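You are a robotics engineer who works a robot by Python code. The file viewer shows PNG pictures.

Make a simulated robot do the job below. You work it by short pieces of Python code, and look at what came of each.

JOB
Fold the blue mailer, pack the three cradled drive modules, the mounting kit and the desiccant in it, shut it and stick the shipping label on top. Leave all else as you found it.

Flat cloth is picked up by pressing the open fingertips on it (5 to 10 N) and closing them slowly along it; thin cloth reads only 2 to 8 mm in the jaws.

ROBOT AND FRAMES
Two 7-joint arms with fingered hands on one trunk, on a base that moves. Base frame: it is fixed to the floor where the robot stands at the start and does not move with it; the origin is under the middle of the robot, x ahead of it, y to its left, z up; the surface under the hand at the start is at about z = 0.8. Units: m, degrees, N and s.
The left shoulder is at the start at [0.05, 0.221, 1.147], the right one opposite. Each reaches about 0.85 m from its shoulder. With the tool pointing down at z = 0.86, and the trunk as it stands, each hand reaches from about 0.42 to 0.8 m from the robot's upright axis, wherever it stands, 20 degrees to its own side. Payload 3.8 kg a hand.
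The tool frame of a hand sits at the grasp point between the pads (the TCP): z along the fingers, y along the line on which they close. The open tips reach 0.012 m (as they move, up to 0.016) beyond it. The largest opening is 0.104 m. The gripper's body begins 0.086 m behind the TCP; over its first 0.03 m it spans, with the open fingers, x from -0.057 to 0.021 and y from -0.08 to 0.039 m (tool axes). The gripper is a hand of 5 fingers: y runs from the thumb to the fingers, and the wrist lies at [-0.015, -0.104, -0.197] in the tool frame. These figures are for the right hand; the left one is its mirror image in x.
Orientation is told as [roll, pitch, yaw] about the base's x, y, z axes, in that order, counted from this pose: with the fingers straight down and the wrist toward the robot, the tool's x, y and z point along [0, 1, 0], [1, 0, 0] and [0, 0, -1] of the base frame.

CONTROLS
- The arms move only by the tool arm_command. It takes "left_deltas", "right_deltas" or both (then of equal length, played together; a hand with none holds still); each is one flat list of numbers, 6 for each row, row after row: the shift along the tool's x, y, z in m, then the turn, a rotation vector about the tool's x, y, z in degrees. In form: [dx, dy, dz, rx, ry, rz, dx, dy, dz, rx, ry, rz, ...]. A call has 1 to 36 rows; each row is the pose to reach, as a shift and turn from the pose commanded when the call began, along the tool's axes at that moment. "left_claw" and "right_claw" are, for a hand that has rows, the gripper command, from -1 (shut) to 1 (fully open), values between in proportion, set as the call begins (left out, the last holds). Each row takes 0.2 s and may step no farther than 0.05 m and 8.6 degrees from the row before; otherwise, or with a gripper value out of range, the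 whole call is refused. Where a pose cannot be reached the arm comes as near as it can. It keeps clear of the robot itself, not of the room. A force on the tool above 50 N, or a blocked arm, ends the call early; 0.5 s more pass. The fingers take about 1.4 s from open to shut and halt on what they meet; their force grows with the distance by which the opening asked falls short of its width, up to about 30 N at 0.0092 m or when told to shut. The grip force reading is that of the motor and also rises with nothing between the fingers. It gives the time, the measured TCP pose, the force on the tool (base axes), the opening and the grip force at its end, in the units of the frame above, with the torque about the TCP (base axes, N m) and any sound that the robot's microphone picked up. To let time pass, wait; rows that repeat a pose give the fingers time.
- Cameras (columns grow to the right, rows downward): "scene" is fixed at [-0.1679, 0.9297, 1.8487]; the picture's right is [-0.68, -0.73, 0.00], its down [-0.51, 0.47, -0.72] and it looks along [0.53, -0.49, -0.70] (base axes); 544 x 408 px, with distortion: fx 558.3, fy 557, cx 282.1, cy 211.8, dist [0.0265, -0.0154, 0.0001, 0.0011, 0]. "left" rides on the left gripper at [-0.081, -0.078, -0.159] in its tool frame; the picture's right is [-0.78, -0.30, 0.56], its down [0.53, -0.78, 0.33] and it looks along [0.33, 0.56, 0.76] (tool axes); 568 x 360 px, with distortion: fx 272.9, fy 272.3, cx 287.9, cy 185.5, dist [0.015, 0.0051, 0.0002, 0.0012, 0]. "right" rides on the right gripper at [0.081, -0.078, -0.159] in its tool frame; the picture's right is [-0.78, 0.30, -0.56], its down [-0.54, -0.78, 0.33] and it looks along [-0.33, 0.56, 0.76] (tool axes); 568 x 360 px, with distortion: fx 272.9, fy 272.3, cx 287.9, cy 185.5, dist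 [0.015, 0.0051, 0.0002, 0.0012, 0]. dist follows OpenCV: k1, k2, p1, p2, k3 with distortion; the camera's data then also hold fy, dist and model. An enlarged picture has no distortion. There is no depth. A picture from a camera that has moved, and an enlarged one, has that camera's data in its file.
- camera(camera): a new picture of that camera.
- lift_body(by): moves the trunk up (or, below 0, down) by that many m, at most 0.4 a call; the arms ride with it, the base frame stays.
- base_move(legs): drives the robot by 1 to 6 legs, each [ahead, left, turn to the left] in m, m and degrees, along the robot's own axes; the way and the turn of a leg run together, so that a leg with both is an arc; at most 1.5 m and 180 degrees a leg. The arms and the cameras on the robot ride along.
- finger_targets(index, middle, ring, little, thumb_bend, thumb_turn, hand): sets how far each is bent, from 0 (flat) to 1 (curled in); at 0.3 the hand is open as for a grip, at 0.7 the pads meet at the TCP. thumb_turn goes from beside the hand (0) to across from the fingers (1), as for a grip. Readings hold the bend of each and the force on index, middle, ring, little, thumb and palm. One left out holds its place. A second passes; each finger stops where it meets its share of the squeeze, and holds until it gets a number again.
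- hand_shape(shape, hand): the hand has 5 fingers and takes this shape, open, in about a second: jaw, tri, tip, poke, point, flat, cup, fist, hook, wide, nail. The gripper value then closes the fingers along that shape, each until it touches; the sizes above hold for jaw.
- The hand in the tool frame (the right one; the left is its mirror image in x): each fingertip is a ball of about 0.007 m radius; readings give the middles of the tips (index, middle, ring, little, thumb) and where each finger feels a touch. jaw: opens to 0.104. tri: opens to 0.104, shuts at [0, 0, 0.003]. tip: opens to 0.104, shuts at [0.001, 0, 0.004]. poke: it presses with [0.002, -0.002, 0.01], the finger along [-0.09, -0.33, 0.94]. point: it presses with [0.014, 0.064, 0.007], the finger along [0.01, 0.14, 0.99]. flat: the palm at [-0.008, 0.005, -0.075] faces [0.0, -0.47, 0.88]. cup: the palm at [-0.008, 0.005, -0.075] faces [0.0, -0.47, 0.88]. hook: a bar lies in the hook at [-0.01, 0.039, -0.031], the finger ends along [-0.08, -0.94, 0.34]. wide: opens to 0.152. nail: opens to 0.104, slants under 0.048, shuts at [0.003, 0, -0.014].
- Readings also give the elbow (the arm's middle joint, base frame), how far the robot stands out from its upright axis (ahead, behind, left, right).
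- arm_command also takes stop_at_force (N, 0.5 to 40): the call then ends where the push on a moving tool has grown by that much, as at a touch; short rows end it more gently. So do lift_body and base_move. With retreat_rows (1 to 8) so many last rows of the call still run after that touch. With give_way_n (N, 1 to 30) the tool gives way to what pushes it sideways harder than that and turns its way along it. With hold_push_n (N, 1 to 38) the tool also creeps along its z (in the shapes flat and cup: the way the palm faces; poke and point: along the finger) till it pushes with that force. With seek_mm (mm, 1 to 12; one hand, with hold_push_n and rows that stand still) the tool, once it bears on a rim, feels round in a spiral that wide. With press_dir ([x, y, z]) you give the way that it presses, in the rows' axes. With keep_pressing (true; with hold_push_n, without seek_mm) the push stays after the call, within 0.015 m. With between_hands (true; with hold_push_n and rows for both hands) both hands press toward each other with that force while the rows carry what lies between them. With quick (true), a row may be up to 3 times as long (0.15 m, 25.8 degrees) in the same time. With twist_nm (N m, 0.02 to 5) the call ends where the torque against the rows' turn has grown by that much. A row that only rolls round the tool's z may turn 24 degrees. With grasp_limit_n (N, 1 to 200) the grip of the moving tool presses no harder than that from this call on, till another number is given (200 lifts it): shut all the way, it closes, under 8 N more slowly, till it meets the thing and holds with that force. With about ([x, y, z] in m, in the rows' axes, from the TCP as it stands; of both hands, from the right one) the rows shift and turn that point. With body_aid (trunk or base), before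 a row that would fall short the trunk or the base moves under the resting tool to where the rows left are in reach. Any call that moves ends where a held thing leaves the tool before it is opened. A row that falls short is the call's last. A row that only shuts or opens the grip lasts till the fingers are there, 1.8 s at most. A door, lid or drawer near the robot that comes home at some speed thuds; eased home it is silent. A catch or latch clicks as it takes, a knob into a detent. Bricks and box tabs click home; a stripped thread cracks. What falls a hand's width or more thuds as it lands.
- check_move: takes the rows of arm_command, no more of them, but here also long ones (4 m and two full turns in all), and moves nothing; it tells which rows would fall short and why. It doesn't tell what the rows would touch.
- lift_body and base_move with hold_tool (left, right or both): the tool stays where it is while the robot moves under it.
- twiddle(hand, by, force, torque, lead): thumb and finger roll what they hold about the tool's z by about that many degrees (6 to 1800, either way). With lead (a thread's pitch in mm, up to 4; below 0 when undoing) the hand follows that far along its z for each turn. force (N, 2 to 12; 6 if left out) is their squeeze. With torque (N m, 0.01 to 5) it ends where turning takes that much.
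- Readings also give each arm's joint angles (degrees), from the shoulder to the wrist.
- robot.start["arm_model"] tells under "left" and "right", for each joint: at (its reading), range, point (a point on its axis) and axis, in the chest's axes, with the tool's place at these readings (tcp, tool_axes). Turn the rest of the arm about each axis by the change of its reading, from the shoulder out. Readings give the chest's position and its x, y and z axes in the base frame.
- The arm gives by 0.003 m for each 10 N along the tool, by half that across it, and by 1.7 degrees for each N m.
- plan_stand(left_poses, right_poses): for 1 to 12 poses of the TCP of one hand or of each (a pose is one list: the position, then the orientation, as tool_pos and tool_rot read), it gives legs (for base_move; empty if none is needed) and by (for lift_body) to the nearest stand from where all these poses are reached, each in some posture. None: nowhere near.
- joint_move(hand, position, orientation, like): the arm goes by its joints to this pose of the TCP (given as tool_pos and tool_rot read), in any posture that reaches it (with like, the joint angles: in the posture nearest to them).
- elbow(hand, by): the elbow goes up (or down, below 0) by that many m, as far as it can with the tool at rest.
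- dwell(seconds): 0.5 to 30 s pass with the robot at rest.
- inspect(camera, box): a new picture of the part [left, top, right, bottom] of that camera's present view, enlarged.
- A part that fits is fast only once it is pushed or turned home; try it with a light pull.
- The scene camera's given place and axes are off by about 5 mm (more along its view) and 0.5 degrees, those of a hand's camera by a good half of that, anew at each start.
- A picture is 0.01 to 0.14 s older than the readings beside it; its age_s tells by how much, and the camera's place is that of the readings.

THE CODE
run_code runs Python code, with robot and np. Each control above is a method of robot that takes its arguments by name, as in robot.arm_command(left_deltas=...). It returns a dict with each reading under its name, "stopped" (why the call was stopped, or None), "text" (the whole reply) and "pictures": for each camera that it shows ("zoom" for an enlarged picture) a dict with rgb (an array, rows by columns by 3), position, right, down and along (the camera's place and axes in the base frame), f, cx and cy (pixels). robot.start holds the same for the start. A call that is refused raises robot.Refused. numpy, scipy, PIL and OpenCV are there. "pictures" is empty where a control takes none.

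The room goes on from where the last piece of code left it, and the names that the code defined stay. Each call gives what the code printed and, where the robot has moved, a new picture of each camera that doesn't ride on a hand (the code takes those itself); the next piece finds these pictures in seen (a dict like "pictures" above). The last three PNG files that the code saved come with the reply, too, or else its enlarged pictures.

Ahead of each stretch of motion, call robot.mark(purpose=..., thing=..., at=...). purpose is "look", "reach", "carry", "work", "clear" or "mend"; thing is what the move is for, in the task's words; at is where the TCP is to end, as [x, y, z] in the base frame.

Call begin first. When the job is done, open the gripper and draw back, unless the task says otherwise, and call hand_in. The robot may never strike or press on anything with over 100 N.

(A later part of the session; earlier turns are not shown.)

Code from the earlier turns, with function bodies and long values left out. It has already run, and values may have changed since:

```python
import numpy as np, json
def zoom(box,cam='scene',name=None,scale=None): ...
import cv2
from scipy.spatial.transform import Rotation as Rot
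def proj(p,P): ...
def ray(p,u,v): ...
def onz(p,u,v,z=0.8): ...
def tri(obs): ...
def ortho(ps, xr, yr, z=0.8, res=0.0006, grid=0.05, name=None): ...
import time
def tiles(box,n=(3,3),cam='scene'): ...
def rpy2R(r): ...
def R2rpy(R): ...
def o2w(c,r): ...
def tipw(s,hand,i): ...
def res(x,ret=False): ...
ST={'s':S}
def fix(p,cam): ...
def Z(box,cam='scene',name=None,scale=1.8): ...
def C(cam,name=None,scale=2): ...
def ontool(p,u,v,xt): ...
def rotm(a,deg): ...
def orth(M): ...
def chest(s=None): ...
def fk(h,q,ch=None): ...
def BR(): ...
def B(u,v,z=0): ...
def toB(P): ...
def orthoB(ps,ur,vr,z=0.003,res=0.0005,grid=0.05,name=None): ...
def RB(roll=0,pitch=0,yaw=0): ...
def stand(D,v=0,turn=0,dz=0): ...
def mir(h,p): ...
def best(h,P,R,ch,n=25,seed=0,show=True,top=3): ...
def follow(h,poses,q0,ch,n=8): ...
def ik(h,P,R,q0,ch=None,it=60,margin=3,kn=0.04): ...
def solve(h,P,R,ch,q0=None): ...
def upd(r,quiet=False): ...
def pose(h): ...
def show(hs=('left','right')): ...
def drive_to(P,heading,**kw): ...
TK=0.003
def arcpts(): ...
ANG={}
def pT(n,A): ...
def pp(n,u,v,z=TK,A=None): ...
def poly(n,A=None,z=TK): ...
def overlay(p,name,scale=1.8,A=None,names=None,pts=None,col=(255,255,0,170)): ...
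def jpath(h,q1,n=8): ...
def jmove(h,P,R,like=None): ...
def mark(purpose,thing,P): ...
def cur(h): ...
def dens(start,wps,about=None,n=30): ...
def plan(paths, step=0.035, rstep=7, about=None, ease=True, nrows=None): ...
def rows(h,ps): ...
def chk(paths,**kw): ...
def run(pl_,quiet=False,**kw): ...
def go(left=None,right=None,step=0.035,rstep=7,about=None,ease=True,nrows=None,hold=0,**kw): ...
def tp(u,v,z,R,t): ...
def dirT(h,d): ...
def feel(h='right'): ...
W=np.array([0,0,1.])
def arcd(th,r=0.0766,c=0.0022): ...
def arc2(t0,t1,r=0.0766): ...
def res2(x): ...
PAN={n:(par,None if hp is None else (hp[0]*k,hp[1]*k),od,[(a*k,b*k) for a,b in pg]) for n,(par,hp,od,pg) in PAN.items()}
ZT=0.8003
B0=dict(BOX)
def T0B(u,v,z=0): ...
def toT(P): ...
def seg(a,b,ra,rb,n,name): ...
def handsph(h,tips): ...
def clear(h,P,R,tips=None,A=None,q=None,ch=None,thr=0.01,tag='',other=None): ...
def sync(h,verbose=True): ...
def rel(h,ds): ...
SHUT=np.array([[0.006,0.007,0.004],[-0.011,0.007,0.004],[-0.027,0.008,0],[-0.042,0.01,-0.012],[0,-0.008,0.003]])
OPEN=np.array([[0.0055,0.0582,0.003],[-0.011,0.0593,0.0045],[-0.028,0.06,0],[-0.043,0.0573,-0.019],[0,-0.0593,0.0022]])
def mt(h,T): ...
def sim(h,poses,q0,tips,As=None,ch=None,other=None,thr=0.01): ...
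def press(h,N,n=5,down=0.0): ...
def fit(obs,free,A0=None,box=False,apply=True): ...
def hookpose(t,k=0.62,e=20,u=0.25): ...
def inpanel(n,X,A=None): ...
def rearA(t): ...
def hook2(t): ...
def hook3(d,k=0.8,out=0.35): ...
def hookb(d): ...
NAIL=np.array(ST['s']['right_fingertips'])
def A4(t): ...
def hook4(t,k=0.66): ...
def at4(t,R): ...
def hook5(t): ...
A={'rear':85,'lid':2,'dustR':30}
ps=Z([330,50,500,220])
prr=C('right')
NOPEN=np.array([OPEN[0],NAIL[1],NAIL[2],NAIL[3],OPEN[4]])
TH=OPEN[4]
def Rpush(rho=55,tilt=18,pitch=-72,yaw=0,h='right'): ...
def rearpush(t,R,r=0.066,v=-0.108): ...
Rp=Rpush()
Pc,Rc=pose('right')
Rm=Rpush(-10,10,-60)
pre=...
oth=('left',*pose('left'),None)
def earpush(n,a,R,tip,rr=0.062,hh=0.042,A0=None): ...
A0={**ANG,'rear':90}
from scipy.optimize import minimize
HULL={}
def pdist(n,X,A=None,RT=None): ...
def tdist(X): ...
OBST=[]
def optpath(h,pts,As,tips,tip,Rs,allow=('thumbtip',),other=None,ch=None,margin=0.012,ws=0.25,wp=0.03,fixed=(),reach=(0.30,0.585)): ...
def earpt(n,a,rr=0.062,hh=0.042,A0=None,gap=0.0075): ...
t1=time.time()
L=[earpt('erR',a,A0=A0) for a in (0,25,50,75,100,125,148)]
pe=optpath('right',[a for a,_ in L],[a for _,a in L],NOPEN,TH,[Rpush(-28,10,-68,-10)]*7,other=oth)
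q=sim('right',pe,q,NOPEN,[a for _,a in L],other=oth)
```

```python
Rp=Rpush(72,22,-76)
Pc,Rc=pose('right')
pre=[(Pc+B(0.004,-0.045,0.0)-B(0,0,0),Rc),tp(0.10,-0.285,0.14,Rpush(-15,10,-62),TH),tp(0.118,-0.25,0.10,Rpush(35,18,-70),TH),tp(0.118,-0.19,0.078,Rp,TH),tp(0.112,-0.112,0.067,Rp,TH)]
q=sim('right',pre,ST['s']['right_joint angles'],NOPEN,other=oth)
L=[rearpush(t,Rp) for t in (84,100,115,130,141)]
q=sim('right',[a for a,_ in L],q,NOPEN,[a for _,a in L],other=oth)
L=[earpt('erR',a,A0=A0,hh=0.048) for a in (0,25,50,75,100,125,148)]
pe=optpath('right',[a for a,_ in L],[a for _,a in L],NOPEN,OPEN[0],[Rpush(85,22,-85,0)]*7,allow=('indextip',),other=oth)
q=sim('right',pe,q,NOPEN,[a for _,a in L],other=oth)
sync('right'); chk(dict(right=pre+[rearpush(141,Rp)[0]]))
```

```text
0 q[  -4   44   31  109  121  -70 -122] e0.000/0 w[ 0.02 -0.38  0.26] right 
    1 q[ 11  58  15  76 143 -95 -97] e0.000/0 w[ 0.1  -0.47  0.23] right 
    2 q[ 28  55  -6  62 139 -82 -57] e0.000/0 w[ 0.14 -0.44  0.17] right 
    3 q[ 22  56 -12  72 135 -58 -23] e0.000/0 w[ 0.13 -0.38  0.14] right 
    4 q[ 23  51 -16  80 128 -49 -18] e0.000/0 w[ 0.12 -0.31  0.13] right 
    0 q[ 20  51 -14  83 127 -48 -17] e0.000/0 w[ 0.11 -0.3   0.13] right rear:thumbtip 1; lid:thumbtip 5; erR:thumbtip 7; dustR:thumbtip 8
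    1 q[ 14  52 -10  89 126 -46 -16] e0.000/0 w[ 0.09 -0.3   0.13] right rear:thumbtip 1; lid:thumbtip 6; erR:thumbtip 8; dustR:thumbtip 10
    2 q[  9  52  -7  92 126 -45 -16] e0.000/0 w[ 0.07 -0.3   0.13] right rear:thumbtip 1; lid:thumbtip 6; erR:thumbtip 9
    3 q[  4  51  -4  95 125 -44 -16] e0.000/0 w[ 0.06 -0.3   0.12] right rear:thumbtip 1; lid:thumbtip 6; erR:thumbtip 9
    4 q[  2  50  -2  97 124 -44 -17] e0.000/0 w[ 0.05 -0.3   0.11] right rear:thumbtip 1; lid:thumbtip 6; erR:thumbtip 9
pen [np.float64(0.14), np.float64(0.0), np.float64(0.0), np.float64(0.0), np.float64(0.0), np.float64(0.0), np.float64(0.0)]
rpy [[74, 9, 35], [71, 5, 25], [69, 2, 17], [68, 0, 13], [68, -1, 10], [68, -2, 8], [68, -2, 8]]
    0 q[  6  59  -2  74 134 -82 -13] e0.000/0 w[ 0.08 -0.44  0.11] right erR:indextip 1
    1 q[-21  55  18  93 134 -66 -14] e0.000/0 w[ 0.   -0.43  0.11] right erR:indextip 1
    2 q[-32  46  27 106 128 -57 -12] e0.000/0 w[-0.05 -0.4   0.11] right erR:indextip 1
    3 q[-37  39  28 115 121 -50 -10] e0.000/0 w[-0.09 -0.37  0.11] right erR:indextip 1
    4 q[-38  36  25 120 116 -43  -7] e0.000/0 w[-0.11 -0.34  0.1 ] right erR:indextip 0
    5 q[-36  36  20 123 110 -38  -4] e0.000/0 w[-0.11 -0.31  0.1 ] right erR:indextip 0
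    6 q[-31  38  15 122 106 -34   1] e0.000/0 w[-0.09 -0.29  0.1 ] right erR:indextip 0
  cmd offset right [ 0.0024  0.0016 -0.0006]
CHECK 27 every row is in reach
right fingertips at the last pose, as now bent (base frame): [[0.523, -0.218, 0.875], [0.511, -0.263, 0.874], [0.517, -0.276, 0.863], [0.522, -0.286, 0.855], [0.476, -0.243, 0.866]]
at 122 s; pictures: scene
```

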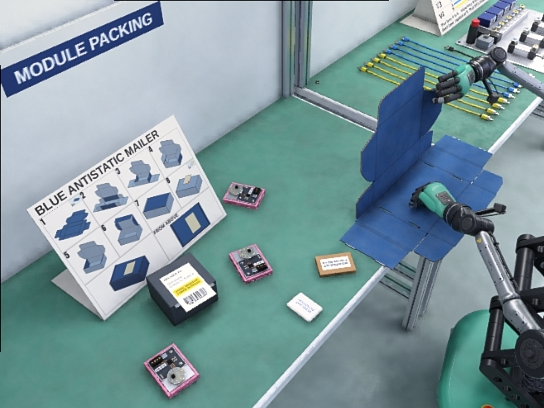

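```python
mark('reach','rear wall of the blue mailer',pre[-1][0])
r=go(right=pre,right_claw=1,quiet=True,rstep=8); feel()
NOPEN=np.array(r['right_fingertips']); TH=NOPEN[4]; print(NOPEN)
sync('right')
rw=[rearpush(t,Rp)[0] for t in (84,95,105,115,125,137)]
mark('work','over-fold the rear wall',rw[-1][0])
r=go(right=rw,step=0.009,hold=2,quiet=True); feel(); feel('left')
A=rearpush(135,Rp)[1]; ps=Z([340,70,510,240]); overlay(ps,'a.png',2,A=A); pl_=C('left'); overlay(pl_,'b.png',2,A=A); prr=C('right'); overlay(prr,'c.png',2,A=A)
```

```text
right tcpB [ 0.1639 -0.0933  0.0775] rpyB [ 64.2 -10.5  20.1] F [ 0.2 -0.1  0.3] open 0.0988 ff [0.0, 0.1, 0.1, 0.0, 0.0, 0.1] q [ 24.  54. -20.  80. 132. -47. -20.]
    idx [ 0.2169 -0.072   0.0867] mid [ 0.175  -0.1383  0.0901] thumb [ 0.1095 -0.1118  0.0657]
    touch None tips [-0.0004, 0.0578, 0.0022] [-0.0005, -0.0586, 0.0016] T [0.   0.   0.02]
[[-0.0004  0.0578  0.0022]
 [-0.0081 -0.0026 -0.0473]
 [-0.0245 -0.0071 -0.0544]
 [-0.0368 -0.0085 -0.0625]
 [-0.0005 -0.0586  0.0016]]
  cmd offset right [ 0.0024 -0.0007  0.0006]
right tcpB [ 0.0955 -0.0896  0.0676] rpyB [ 63.5 -10.5  20.4] F [4.6 0.6 1.4] open 0.1001 ff [0.0, 0.0, 0.0, 0.0, 4.4, 0.0] q [  4.  59. -10.  97. 137. -39. -23.]
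    idx [ 0.1484 -0.0681  0.0768] mid [ 0.1067 -0.1345  0.0808] thumb [ 0.04   -0.1071  0.0571]
    touch [None, None, None, None, [-0.005, -0.0671, 0.0062]] tips [-0.0004, 0.0578, 0.0022] [0.0015, -0.0591, 0.0025] T [-0.04 -0.    0.05]
left tcpB [-0.0235  0.0434  0.0116] rpyB [  0.  -35.8 -24.4] F [-3.   0.5 13.4] open 0.0 ff [0.0, 29.7, 0.0, 0.1, 0.0, 0.1] q [ 14.  28. -52. 120.  -9. -32.  32.]
    idx [-0.025   0.0358  0.0093] mid [-0.014   0.0516  0.0104] thumb [-0.0195  0.0442  0.0148]
    touch [None, [0.0107, 0.002, 0.0074], None, None, None] tips [-0.0075, 0.0001, 0.0029] [0.0024, 0.0045, -0.0007] T [ 0.15 -0.15  0.02]
at 130 s; pictures: scene, a.png, b.png, c.png
```

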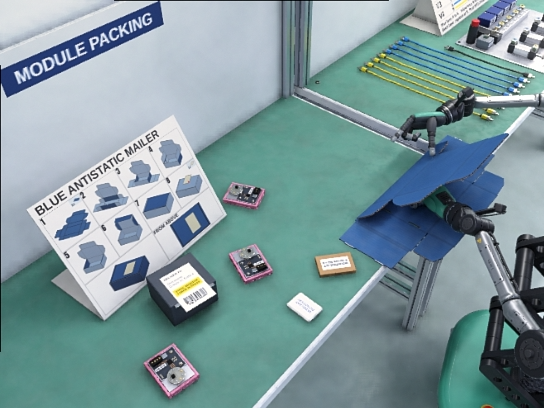

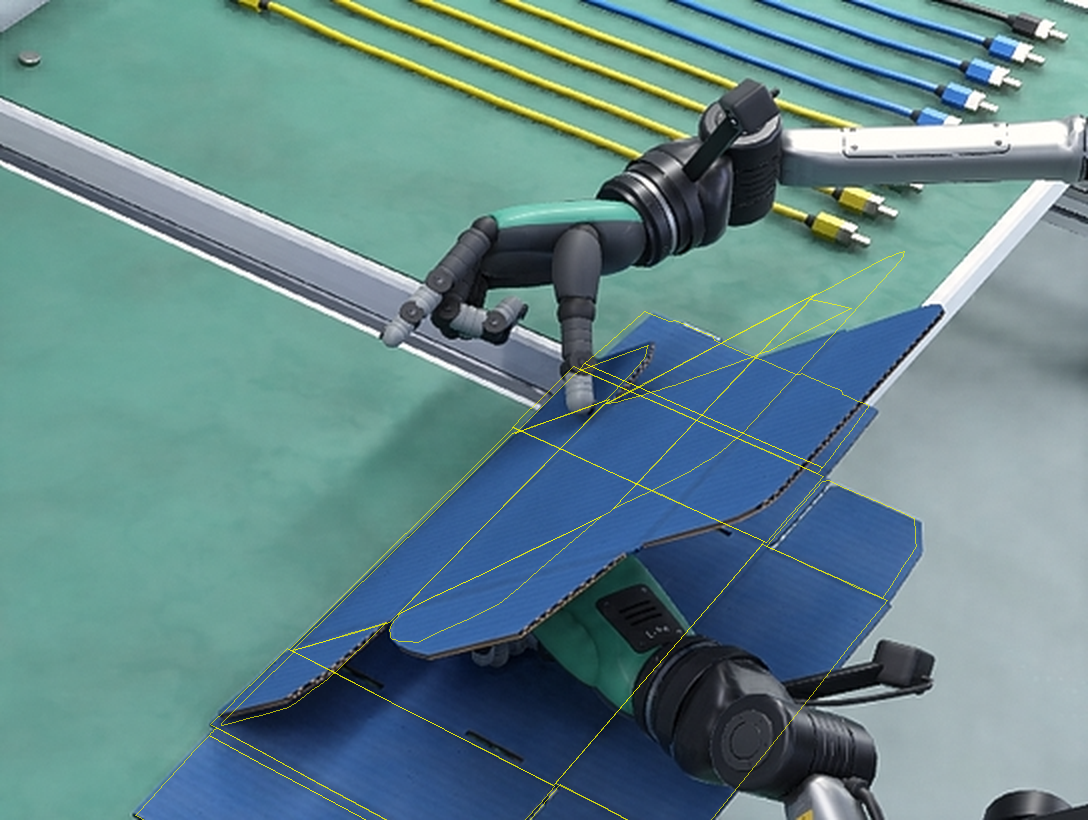

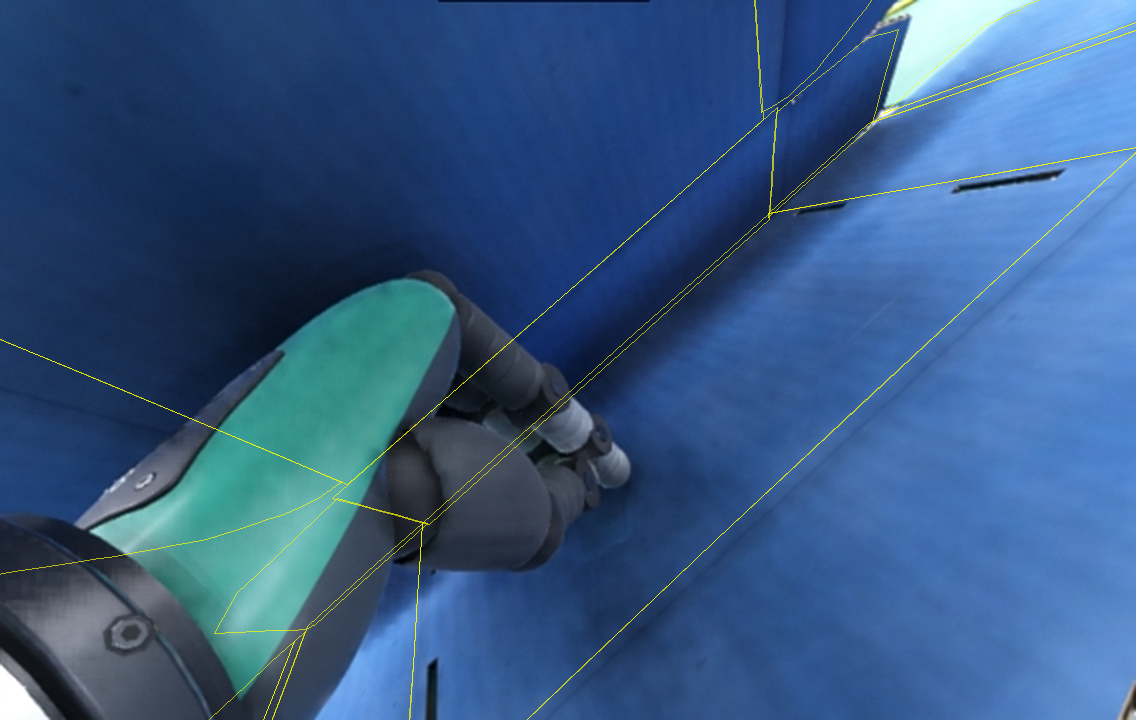

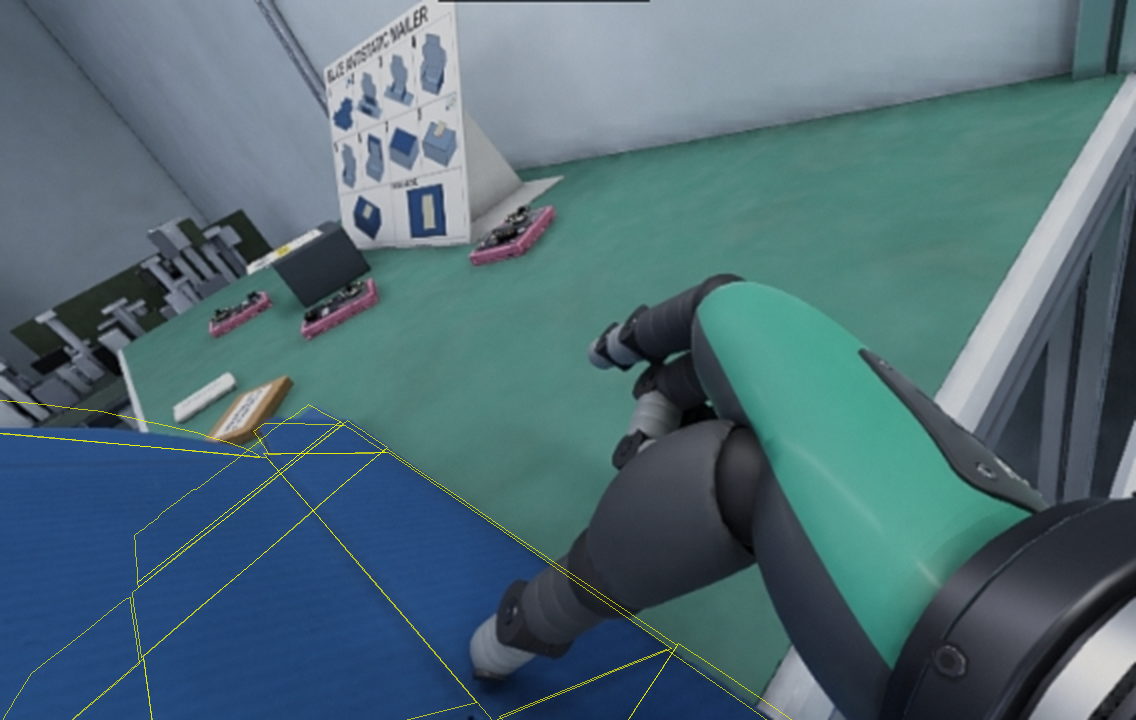

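```python
A=fit([(ps,2,[('lid',323,116.7,640,550),('dustL',292.5,185,523,636),('rear',160.3,124.7,388,622),('erL',143,203,288,698),('erR',143,-203,654,345),('inR',-77.2,-286.7,878,411),('efR',-143,-203,921,522),('front',-160.5,-124.7,890,605),('inL',77.2,286.7,132,818),('base',-27,123.3,470,735)])],['rear','lid'],A,box=True)
sync('right'); d=140.5-A['rear']; a=np.radians(A['rear']+d/2)
dd=0.066*np.radians(d)*(BR()@np.array([-np.sin(a),0,np.cos(a)]))
r=go(right=rel('right',[dd]),step=0.004,hold=6,quiet=True); feel(); feel('left')
ps=Z([340,70,510,240]); overlay(ps,'a.png',2,A={**A,'rear':140,'lid':0})
sync('right')
rw=[rearpush(t,Rp)[0] for t in (130,115,100,88,78)]
mark('clear','rear wall of the blue mailer',rw[-1][0])
r=go(right=rw,step=0.016,hold=2,quiet=True); feel()
A={**A,'rear':90,'lid':1}; ps=Z([330,50,500,220]); overlay(ps,'b.png',2,A=A)
```

```text
{'rear': np.float64(132.4), 'lid': np.float64(4.9)} box (array([-0.0029, -0.0002]), np.float64(6.83)) res mm [-1.6  1.4 -1.6  0.2  0.6 -2.   0.3  3.1 -0.3 -0.4 -0.3 -0.8  0.1  0.4  1.4 -0.2  2.7 -1.6 -1.5  0.3]
  cmd offset right [ 0.0002 -0.0002 -0.0022]
  off target right [ 0.0015 -0.0023  0.0057]
right tcpB [ 0.0944 -0.091   0.0644] rpyB [ 63.7 -10.   20.9] F [ 5.8  0.3 10. ] open 0.1009 ff [0.1, 0.0, 0.0, 0.0, 10.9, 0.0] q [  3.  60. -10.  97. 137. -39. -23.]
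    idx [ 0.1472 -0.069   0.0731] mid [ 0.1062 -0.1358  0.0774] thumb [ 0.039  -0.1091  0.0544]
    touch [None, None, None, None, [-0.0036, -0.0655, 0.0055]] tips [-0.0004, 0.0578, 0.0022] [0.0015, -0.0591, 0.0025] T [-0.17  0.52  0.07]
left tcpB [-0.0214  0.0435  0.0116] rpyB [  0.1 -35.9 -23.9] F [-3.2 -0.1 14.1] open 0.0 ff [0.0, 30.0, 0.6, 0.0, 0.1, 0.0] q [ 14.  28. -52. 120. -10. -32.  32.]
    idx [-0.0228  0.0359  0.0093] mid [-0.012   0.0518  0.0104] thumb [-0.0175  0.0444  0.0148]
    touch [None, [0.0103, 0.0025, 0.0067], [0.0319, 0.0362, -0.0821], None, None] tips [-0.0075, 0.0001, 0.0029] [0.0024, 0.0045, -0.0007] T [ 0.1  -0.14  0.05]
  cmd offset right [-0.0012  0.0022 -0.0059]
right tcpB [ 0.1591 -0.0884  0.0792] rpyB [ 63.6 -11.4  20.5] F [-0.1 -0.1  0.1] open 0.0983 ff [0.1, 0.0, 0.0, 0.0, 0.0, 0.0] q [ 21.  54. -18.  83. 133. -45. -21.]
    idx [ 0.2118 -0.0668  0.0893] mid [ 0.1702 -0.1333  0.0922] thumb [ 0.1039 -0.1072  0.0659]
    touch None tips [-0.0004, 0.0578, 0.0022] [-0.0006, -0.0598, 0.0022] T [0. 0. 0.]
at 134 s; pictures: scene, a.png, b.png
```

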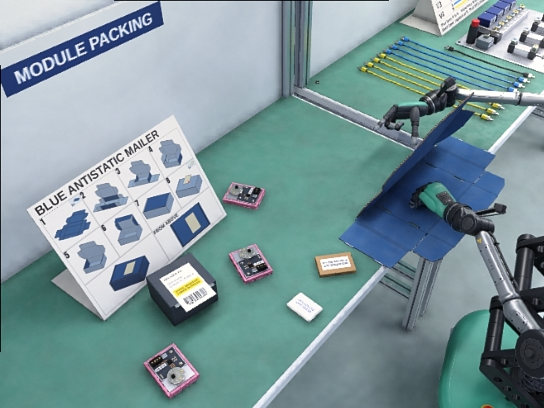

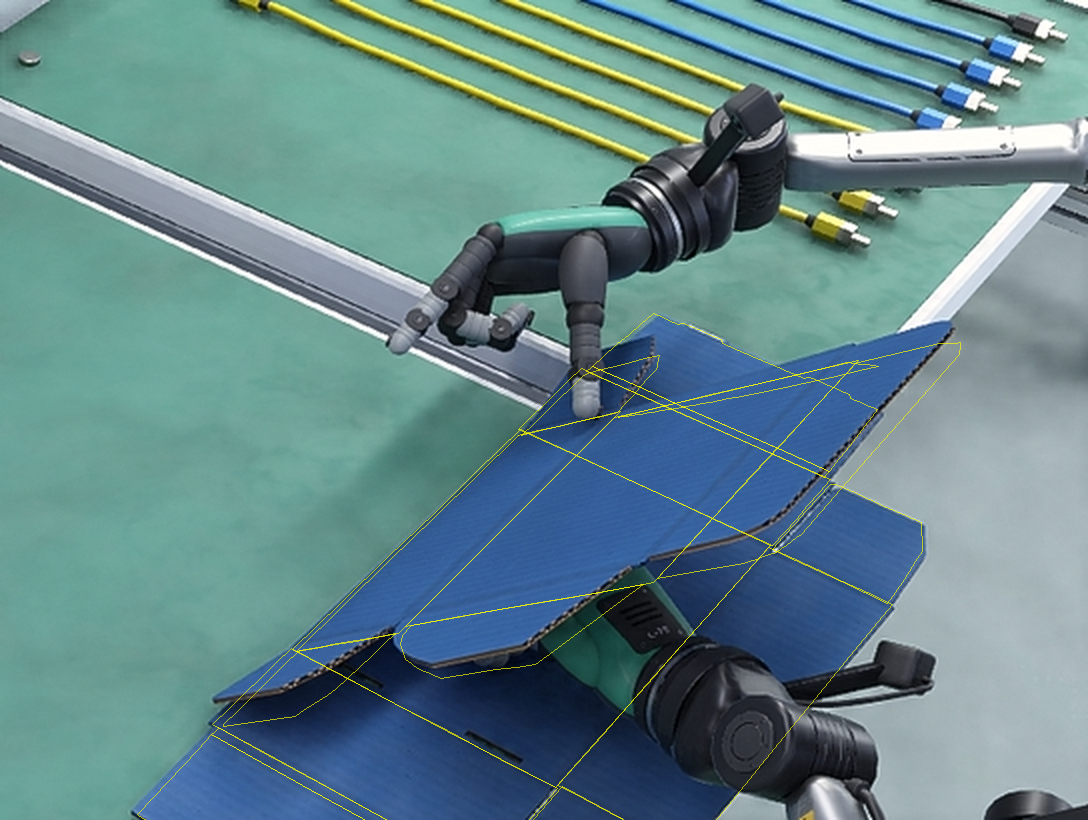

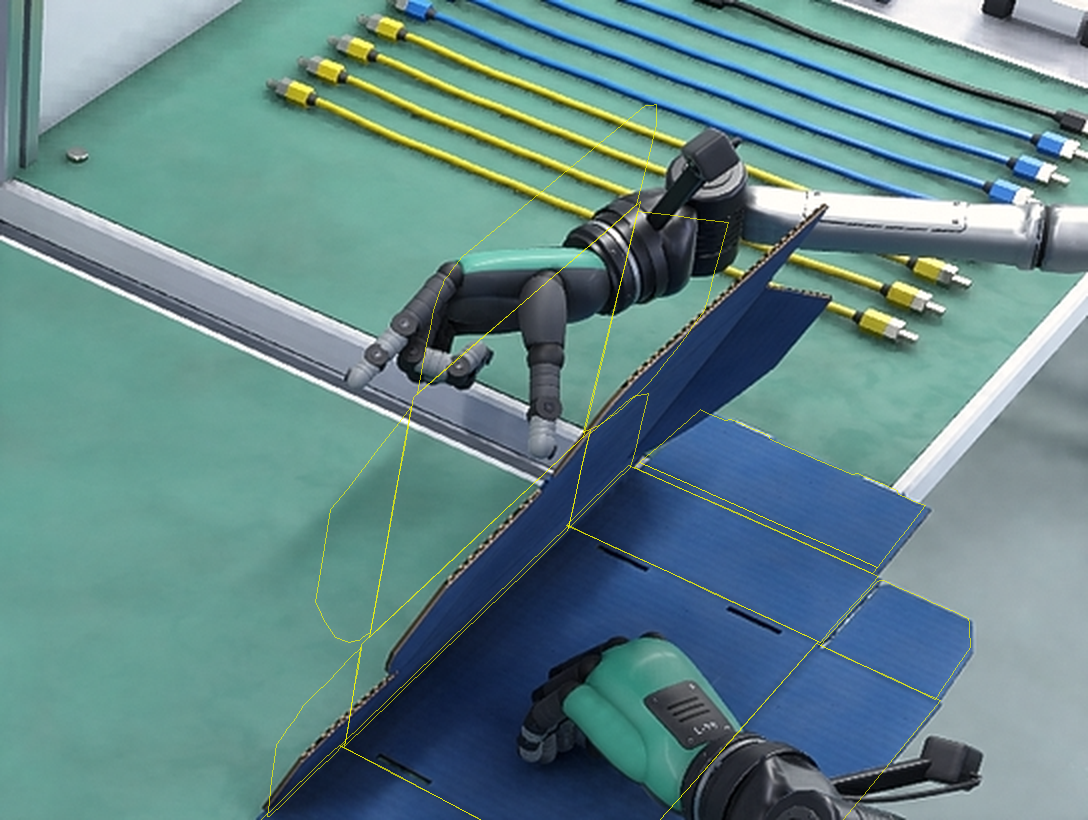

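```python
pa=Z([350,175,410,230],name='a.png'); prr=C('right'); pb=Z([0,150,300,360],'right',name='b.png'); pl_=C('left','c.png')
A=fit([(ps,2,[('lid',323,116.7,541,483),('dustL',292.5,185,446,582),('rear',160.3,124.7,390,676),('lid',323,-116.7,770,281),('dustR',292.5,-185,831,298),('inR',77.2,-286.7,702,410),('inR',-77.2,-286.7,930,509),('efR',-143,-203,971,620),('front',-160.5,-124.7,941,703),('base',61,123.3,376,762)])],['rear','lid','dustR'],{**A,'rear':110},box=True)
```

```text
{'rear': np.float64(108.6), 'lid': np.float64(2.2), 'dustR': np.float64(24.5)} box (array([-0.   ,  0.001]), np.float64(6.32)) res mm [ 1.6  0.5 -1.5  2.7  3.4 -3.4 -1.6 -1.  -1.4  0.9  1.4  1.  -1.2 -0.  -0.4  1.2 -0.4  0.5  0.1 -1.4]
at 134 s; pictures: a.png, b.png, c.png
```

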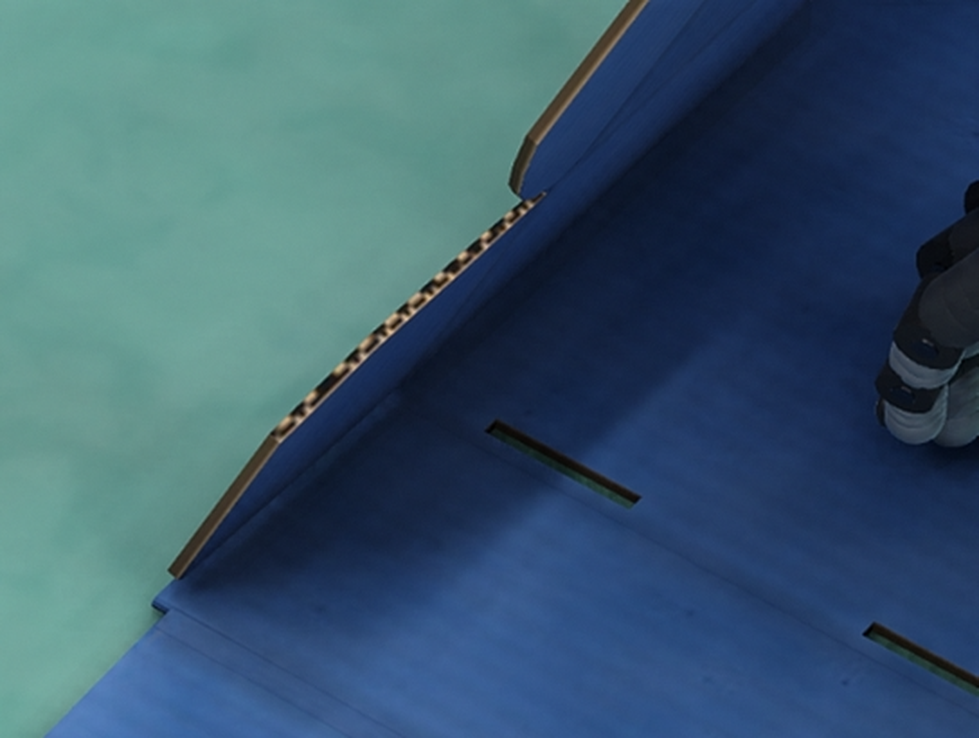

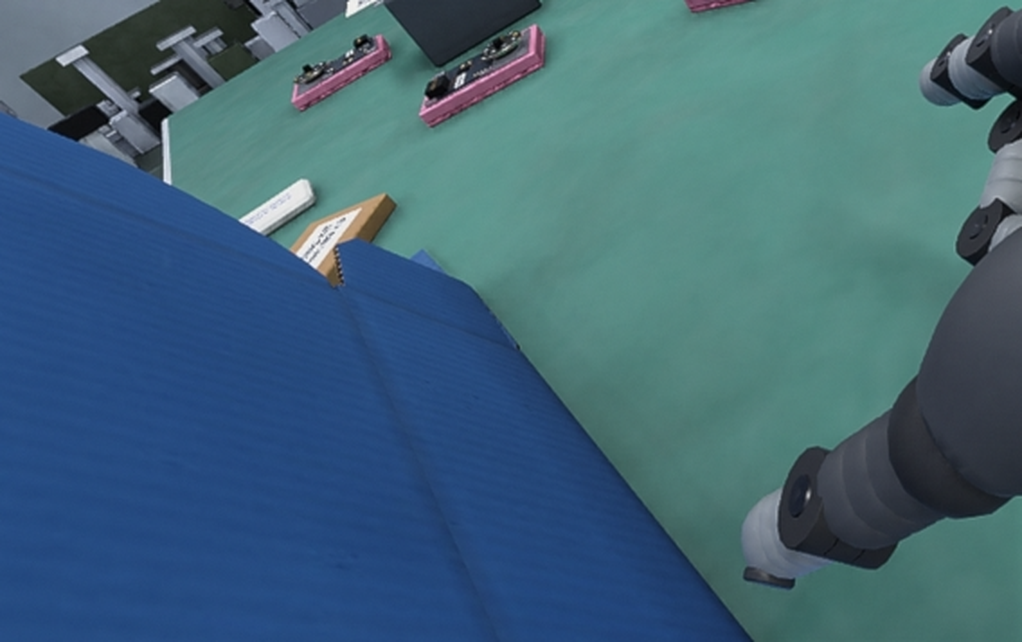

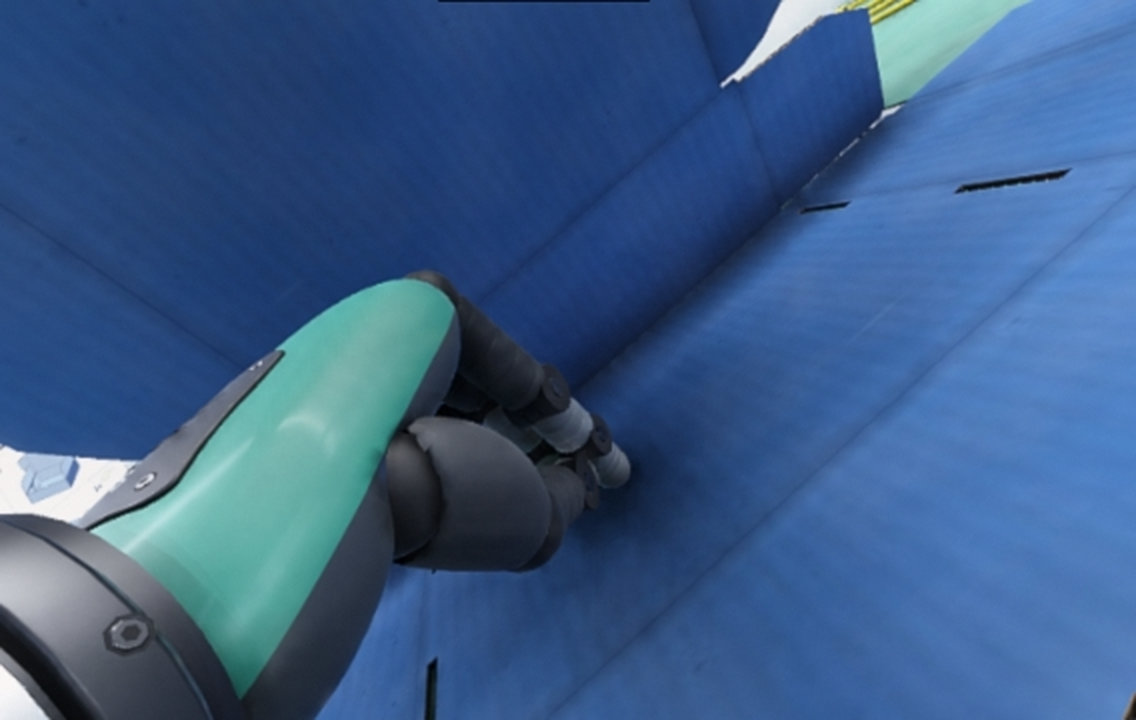

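```python
NOPEN=np.array(ST['s']['right_fingertips']); IX=NOPEN[0]; TH=NOPEN[4]; oth=('left',*pose('left'),None)
def backpt(t): A={**ANG,'rear':t}; return pp('rear',0.0835+0.064,-0.10,TK+0.0078,A),A
L=[backpt(t) for t in (118,108,90,75,62)]; L[0]=(L[0][0],dict(ANG))
pb=optpath('right',[a for a,_ in L],[a for _,a in L],NOPEN,IX,[RB(60,-10,15)]*5,allow=('indextip',),other=oth)
Pc,Rc=pose('right')
pre=[(Pc+BR()@np.array([0,-0.06,0.012]),Rc),tp(0.17,-0.215,0.095,RB(62,-8,20),IX),tp(0.09,-0.235,0.075,RB(62,-8,18),IX),tp(0.025,-0.215,0.06,pb[0][1],IX),tp(0.025,-0.14,0.055,pb[0][1],IX)]
q=sim('right',pre,ST['s']['right_joint angles'],NOPEN,other=oth)
q=sim('right',pb,q,NOPEN,[a for _,a in L],other=oth)
sync('right'); chk(dict(right=pre+pb))
```

```text
pen [np.float64(0.0), np.float64(0.08), np.float64(0.0), np.float64(0.0), np.float64(0.0)]
rpy [[68, -15, -17], [68, -18, -22], [65, -18, -14], [64, -17, -7], [63, -16, -5]]
    0 q[ 16  57 -10  81 136 -52 -23] e0.000/0 w[ 0.12 -0.36  0.14] right 
    1 q[ -7  63  10  83 141 -59 -25] e0.000/0 w[ 0.07 -0.45  0.15] right 
    2 q[-32  51  32  97 135 -59 -25] e0.000/0 w[-0.02 -0.46  0.13] right 
    3 q[-47  10  29 127 123 -29 -34] e0.000/0 w[-0.2  -0.34  0.08] right 
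    4 q[-45  10  16 131 114 -18 -33] e0.000/0 w[-0.2  -0.27  0.07] right 
    0 q[-40  20   6 130 108  -5 -27] e0.000/0 w[-0.18 -0.23  0.07] right 
    1 q[-37  14   5 130 105  -3 -30] e0.000/0 w[-0.18 -0.21  0.07] right rear:indextip 1; lid:indextip 7; dustR:index 10
    2 q[-35  32   6 128 109  -1 -22] e0.000/0 w[-0.14 -0.24  0.08] right rear:indextip 1; lid:indextip 8
    3 q[-32  40   8 124 112  -5 -17] e0.000/0 w[-0.11 -0.26  0.09] right rear:indextip 1; lid:indextip 8
    4 q[-29  42   7 121 112  -8 -14] e0.000/0 w[-0.09 -0.27  0.09] right rear:indextip 1; lid:indextip 8
  cmd offset right [ 0.001  -0.0009 -0.0019]
CHECK 20 every row is in reach
right fingertips at the last pose, as now bent (base frame): [[0.505, -0.228, 0.863], [0.443, -0.278, 0.859], [0.443, -0.292, 0.848], [0.444, -0.304, 0.84], [0.391, -0.231, 0.83]]
at 134 s; pictures: scene
```

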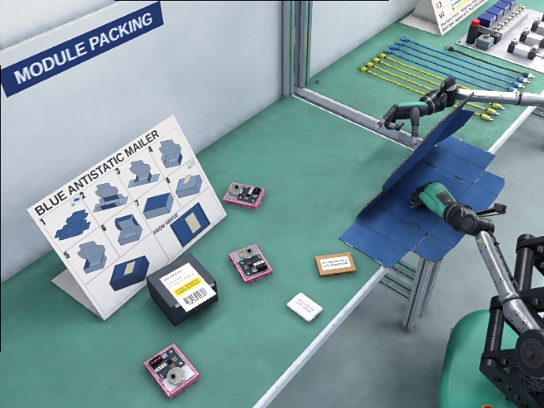

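```python
TLs=np.array(ST['s']['left_fingertips']); print(TLs); ML=TLs[1]
sync('left'); Pc,Rc=cur('left'); zc=toB(pose('left')[0]+pose('left')[1]@ML)[2]; print(zc)
lw=[tp(-0.002,0.056,zc,RB(0,-27,-18),ML),tp(0.018,0.062,zc,RB(0,-13,-12),ML),tp(0.034,0.066,zc,RB(0,0,-8),ML)]
q=sim('left',lw,ST['s']['left_joint angles'],mt('left',TLs),[{**ANG,'rear':a} for a in (108,104,90)],other=('right',*pose('right'),None))
chk(dict(left=lw))
```

```text
[[-0.0075  0.0001  0.0029]
 [ 0.0114  0.0035  0.004 ]
 [ 0.0268  0.0001 -0.001 ]
 [ 0.0432  0.0018 -0.0125]
 [ 0.0024  0.0045 -0.0007]]
  cmd offset left [ 0.0022 -0.0003 -0.0081]
0.010419239056444152
    0 q[ 19  24 -53 119  -6 -47  32] e0.000/0 w[-0.18  0.12  0.14] left base:indextip -0; TABLE:indextip 3
    1 q[ 28  15 -52 113   3 -68  30] e0.000/0 w[-0.13  0.1   0.18] left base:middletip 0; TABLE:middletip 3
    2 q[ 37   7 -51 103  11 -82  30] e0.000/0 w[-0.07  0.08  0.21] left base:middletip 0; lid:palm 3; TABLE:middletip 3
CHECK 7 every row is in reach
left fingertips at the last pose, as now bent (base frame): [[0.412, -0.09, 0.811], [0.415, -0.071, 0.81], [0.413, -0.056, 0.814], [0.415, -0.04, 0.826], [0.416, -0.081, 0.815]]
at 134 s; pictures: scene
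```

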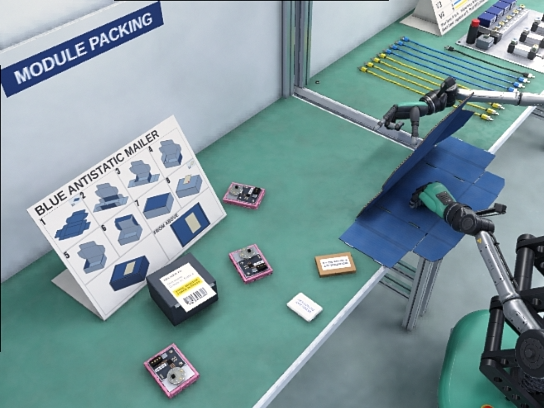

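```python
TL2=mt('left',SHUT)+np.array([[0,0.005,0]]*4+[[0,-0.005,0]])
Ra=RB(0,-24,-12); Rb=RB(0,-1,-8)
Pc,Rc=cur('left')
lw=[(pose('left')[0]+0.012*W,Rc),tp(0.0,0.064,0.02,Ra,TL2[4]),tp(0.016,0.066,0.015,Ra,TL2[4])]
sim('left',lw,ST['s']['left_joint angles'],mt('left',TL2))
mark('reach','floor panel of the blue mailer',lw[-1][0])
r=go(left=lw,left_claw=-0.8,step=0.015,rstep=4,quiet=True); feel('left'); TL2=np.array(r['left_fingertips']); print(TL2)
clear('left',*tp(0.016,0.066,0.0105,Rb,TL2[4]),A={**ANG,'rear':90})
```

```text
0 q[ 15  29 -52 121  -8 -33  32] e0.000/0 w[-0.2   0.14  0.12] left base:thumbtip 4; TABLE:thumbtip 7
    1 q[ 22  20 -51 118  -6 -56  33] e0.000/0 w[-0.16  0.11  0.17] left 
    2 q[ 24  19 -51 115  -4 -55  33] e0.000/0 w[-0.14  0.11  0.16] left base:thumbtip 5; rear:ring 4; lid:palm 2; dustL:palm 7; TABLE:thumbtip 8
left tcpB [0.0266 0.0624 0.0239] rpyB [ -0.  -23.  -11.8] F [ 1.1 -0.1  0.2] open 0.0107 ff [0.0, 0.0, 0.0, 0.0, 0.1, 0.0] q [ 23.  17. -50. 115.  -4. -56.  31.]
    idx [0.0377 0.0545 0.0244] mid [0.0418 0.0706 0.0247] thumb [0.0154 0.0653 0.0152]
    touch None tips [-0.0055, 0.0117, 0.0044] [0.0005, -0.014, 0.0035] T [-0.01  0.01 -0.03]
[[-0.0055  0.0117  0.0044]
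 [ 0.0111  0.0125  0.0044]
 [ 0.0268  0.0133  0.    ]
 [ 0.0421  0.0148 -0.0124]
 [ 0.0005 -0.014   0.0035]]
     left base:indextip 0; rear:ring 8; lid:palm 4; TABLE:indextip 3
at 136 s; pictures: scene
```

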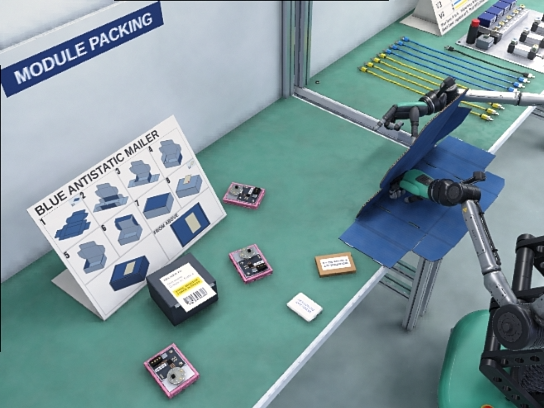

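```python
sync('left')
pl_=plan({'left':[tp(0.019,0.066,0.0095,RB(0,-20,-11),TL2[4]),tp(0.021,0.066,0.0095,Rb,TL2[4])]},step=0.004,rstep=3,about={'left':TL2[4]}); pl_['left']+=[pl_['left'][-1]]*4
mark('work','hold the blue mailer down and prop its rear wall',pl_['left'][-1][0])
r=run(pl_,hold_push_n=11,press_dir=dirT('left',[0,0,-1]),keep_pressing=True,quiet=True); feel('left'); feel()
A={**ANG,'rear':90,'lid':0}; ps=Z([330,50,500,220]); overlay(ps,'a.png',2,A=A); prr=C('right'); overlay(prr,'b.png',2,A=A); pl_=C('left'); overlay(pl_,'c.png',2,A=A)
```

```text
left tcpB [0.0372 0.0612 0.0139] rpyB [-0.1 -1.4 -8.1] F [ 2.2 -0.9 13.1] open 0.0114 ff [0.0, 1.3, 0.0, 0.0, 12.9, 0.0] q [ 35.   6. -48. 102.   8. -80.  26.]
    idx [0.0489 0.0528 0.0101] mid [0.0515 0.0708 0.0108] thumb [0.0262 0.0627 0.0113]
    touch [None, [0.013, 0.0498, -0.0311], None, None, [-0.0044, -0.0145, 0.0118]] tips [-0.0066, 0.0127, 0.0041] [0.0, -0.0112, 0.0023] T [-0.04  0.15 -0.01]
right tcpB [ 0.162  -0.0899  0.0775] rpyB [ 63.6 -11.4  21. ] F [-0.7  0.1  0.3] open 0.0983 ff [0.1, 0.0, 0.0, 0.0, 0.0, 0.1] q [ 21.  54. -18.  83. 133. -45. -21.]
    idx [ 0.2145 -0.0678  0.0876] mid [ 0.1735 -0.1347  0.0905] thumb [ 0.1069 -0.1092  0.0642]
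    touch None tips [-0.0004, 0.0578, 0.0022] [-0.0006, -0.0598, 0.0022] T [-0.01  0.01  0.01]
at 140 s; pictures: scene, a.png, b.png, c.png
```

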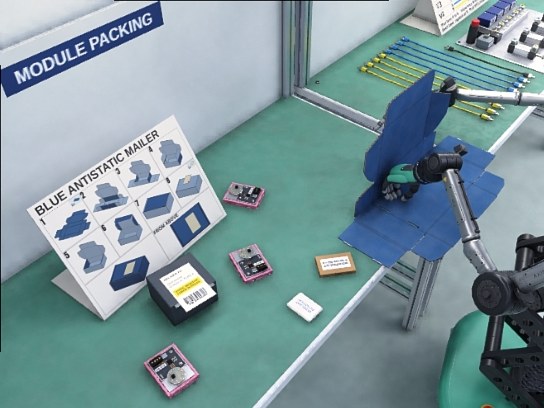

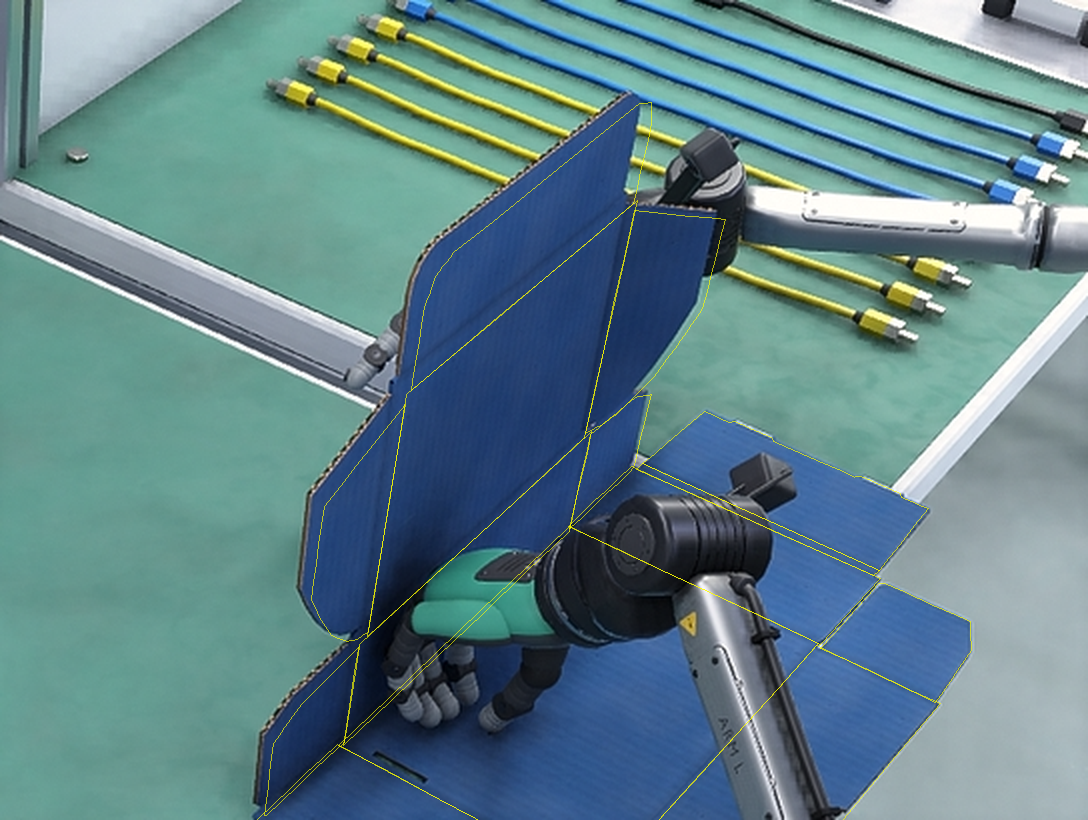

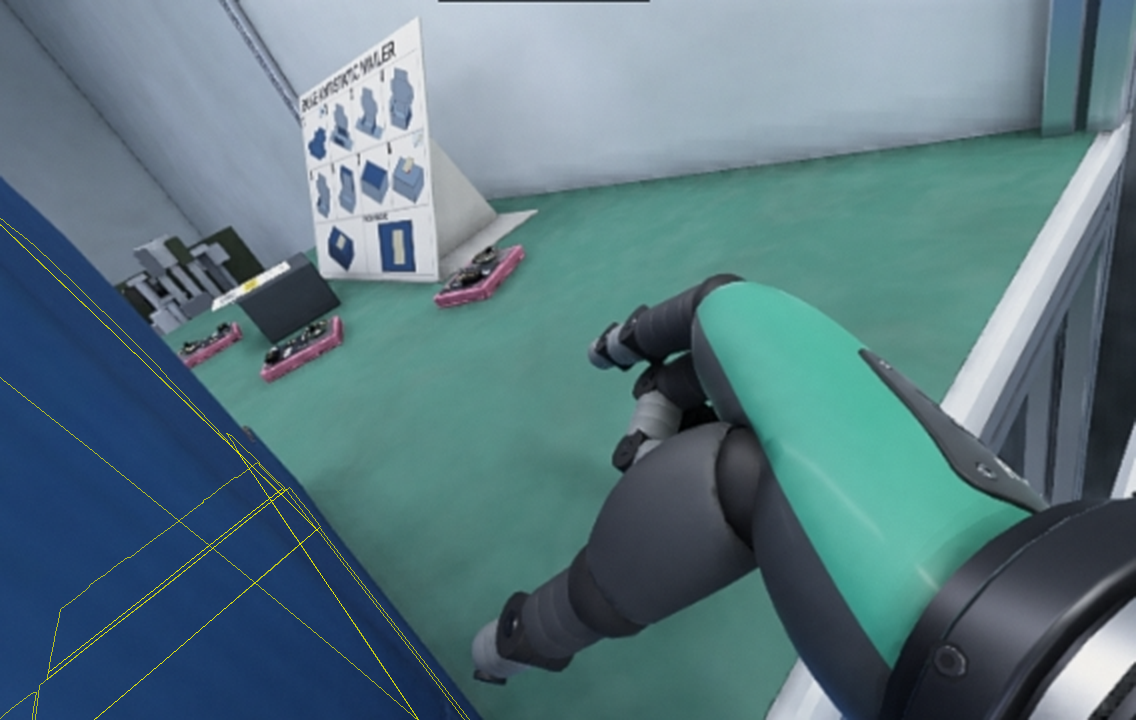

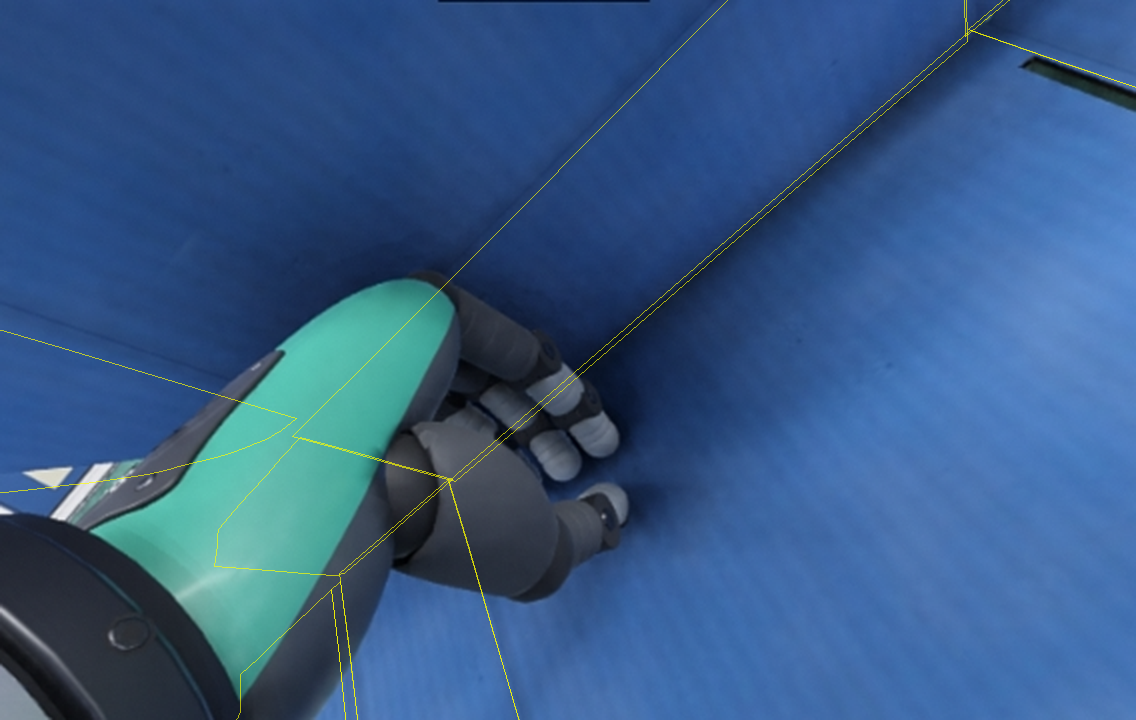

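```python
FL=[0.091,0.102,0.095,0.078]
A=fit([(ps,2,[('lid',323,116.7,392,381),('dustL',292.5,185,311,496),('rear',160.3,124.7,351,639),('lid',323,-116.7,628,192),('dustR',292.5,-185,714,210),('erL',143,203,264,736),('inR',77.2,-286.7,705,411),('inR',-77.2,-286.7,928,509),('efR',-143,-203,970,620),('front',-160.5,-124.7,938,703),('base',61,123.3,373,755)])],['rear','lid','dustR','erL'],A,box=True)
oth=('left',*pose('left'),None); NOPEN=np.array(ST['s']['right_fingertips']); IX=NOPEN[0]
L=[earpt('erR',a,hh=0.046) for a in (-10,0,25,50,75,100,125,140)]; L[0]=(L[0][0],dict(ANG))
pe=optpath('right',[a for a,_ in L],[a for _,a in L],NOPEN,IX,[RB(66,0,18)]*8,allow=('indextip',),other=oth)
Pc,Rc=pose('right')
pre=[(Pc+BR()@np.array([0.003,-0.055,0.012]),Rc),tp(0.2,-0.19,0.09,RB(65,-5,22),IX),tp(0.16,-0.2,0.07,pe[0][1],IX)]
q=sim('right',pre,ST['s']['right_joint angles'],NOPEN,other=oth)
q=sim('right',pe,q,NOPEN,[a for _,a in L],other=oth)
sync('right'); chk(dict(right=pre+pe))
```

```text
{'rear': np.float64(88.2), 'lid': np.float64(0.3), 'dustR': np.float64(22.3), 'erL': np.float64(-1.0)} box (array([ 0.0026, -0.0016]), np.float64(5.82)) res mm [ 0.1  1.8 -0.6  0.3  0.7 -1.  -0.9  1.1 -0.2  0.3  0.5 -0.9  0.5 -0.7  0.4 -0.5 -0.4  0.7  0.  -0.3 -0.1 -0.3]
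pen [np.float64(0.0), np.float64(0.05), np.float64(0.0), np.float64(0.0), np.float64(0.0), np.float64(0.0), np.float64(0.0), np.float64(0.03)]
rpy [[68, 6, 26], [69, 7, 29], [68, 4, 24], [67, 3, 22], [66, 1, 20], [67, 0, 18], [68, -2, 14], [69, -5, 9]]
    0 q[ 18  56 -11  79 135 -53 -23] e0.000/0 w[ 0.12 -0.36  0.14] right 
    1 q[ 12  61  -5  74 137 -63 -20] e0.000/0 w[ 0.11 -0.43  0.15] right 
    2 q[  9  64  -4  74 137 -71 -13] e0.000/0 w[ 0.11 -0.44  0.15] right 
    0 q[-13  62   9  87 137 -64 -15] e0.000/0 w[ 0.05 -0.42  0.12] right 
    1 q[-12  61  10  87 135 -68 -13] e0.000/0 w[ 0.05 -0.43  0.12] right erR:indextip 1
    2 q[-27  54  23  98 131 -62 -12] e0.000/0 w[ 0.   -0.42  0.12] right erR:indextip 0
    3 q[-33  48  28 106 126 -59 -11] e0.000/0 w[-0.03 -0.41  0.12] right erR:indextip 1
    4 q[-35  43  28 113 121 -55  -9] e0.000/0 w[-0.06 -0.38  0.12] right erR:indextip 1
    5 q[-35  39  25 117 117 -50  -7] e0.000/0 w[-0.08 -0.35  0.11] right erR:indextip 0
    6 q[-33  36  20 120 112 -43  -6] e0.000/0 w[-0.09 -0.32  0.11] right erR:indextip 0
    7 q[-32  32  17 121 109 -38  -7] e0.000/0 w[-0.1  -0.3   0.09] right erR:indextip 0
CHECK 14 every row is in reach
right fingertips at the last pose, as now bent (base frame): [[0.438, -0.22, 0.85], [0.392, -0.283, 0.853], [0.392, -0.297, 0.841], [0.395, -0.307, 0.832], [0.325, -0.251, 0.839]]
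at 140 s; pictures: scene
```

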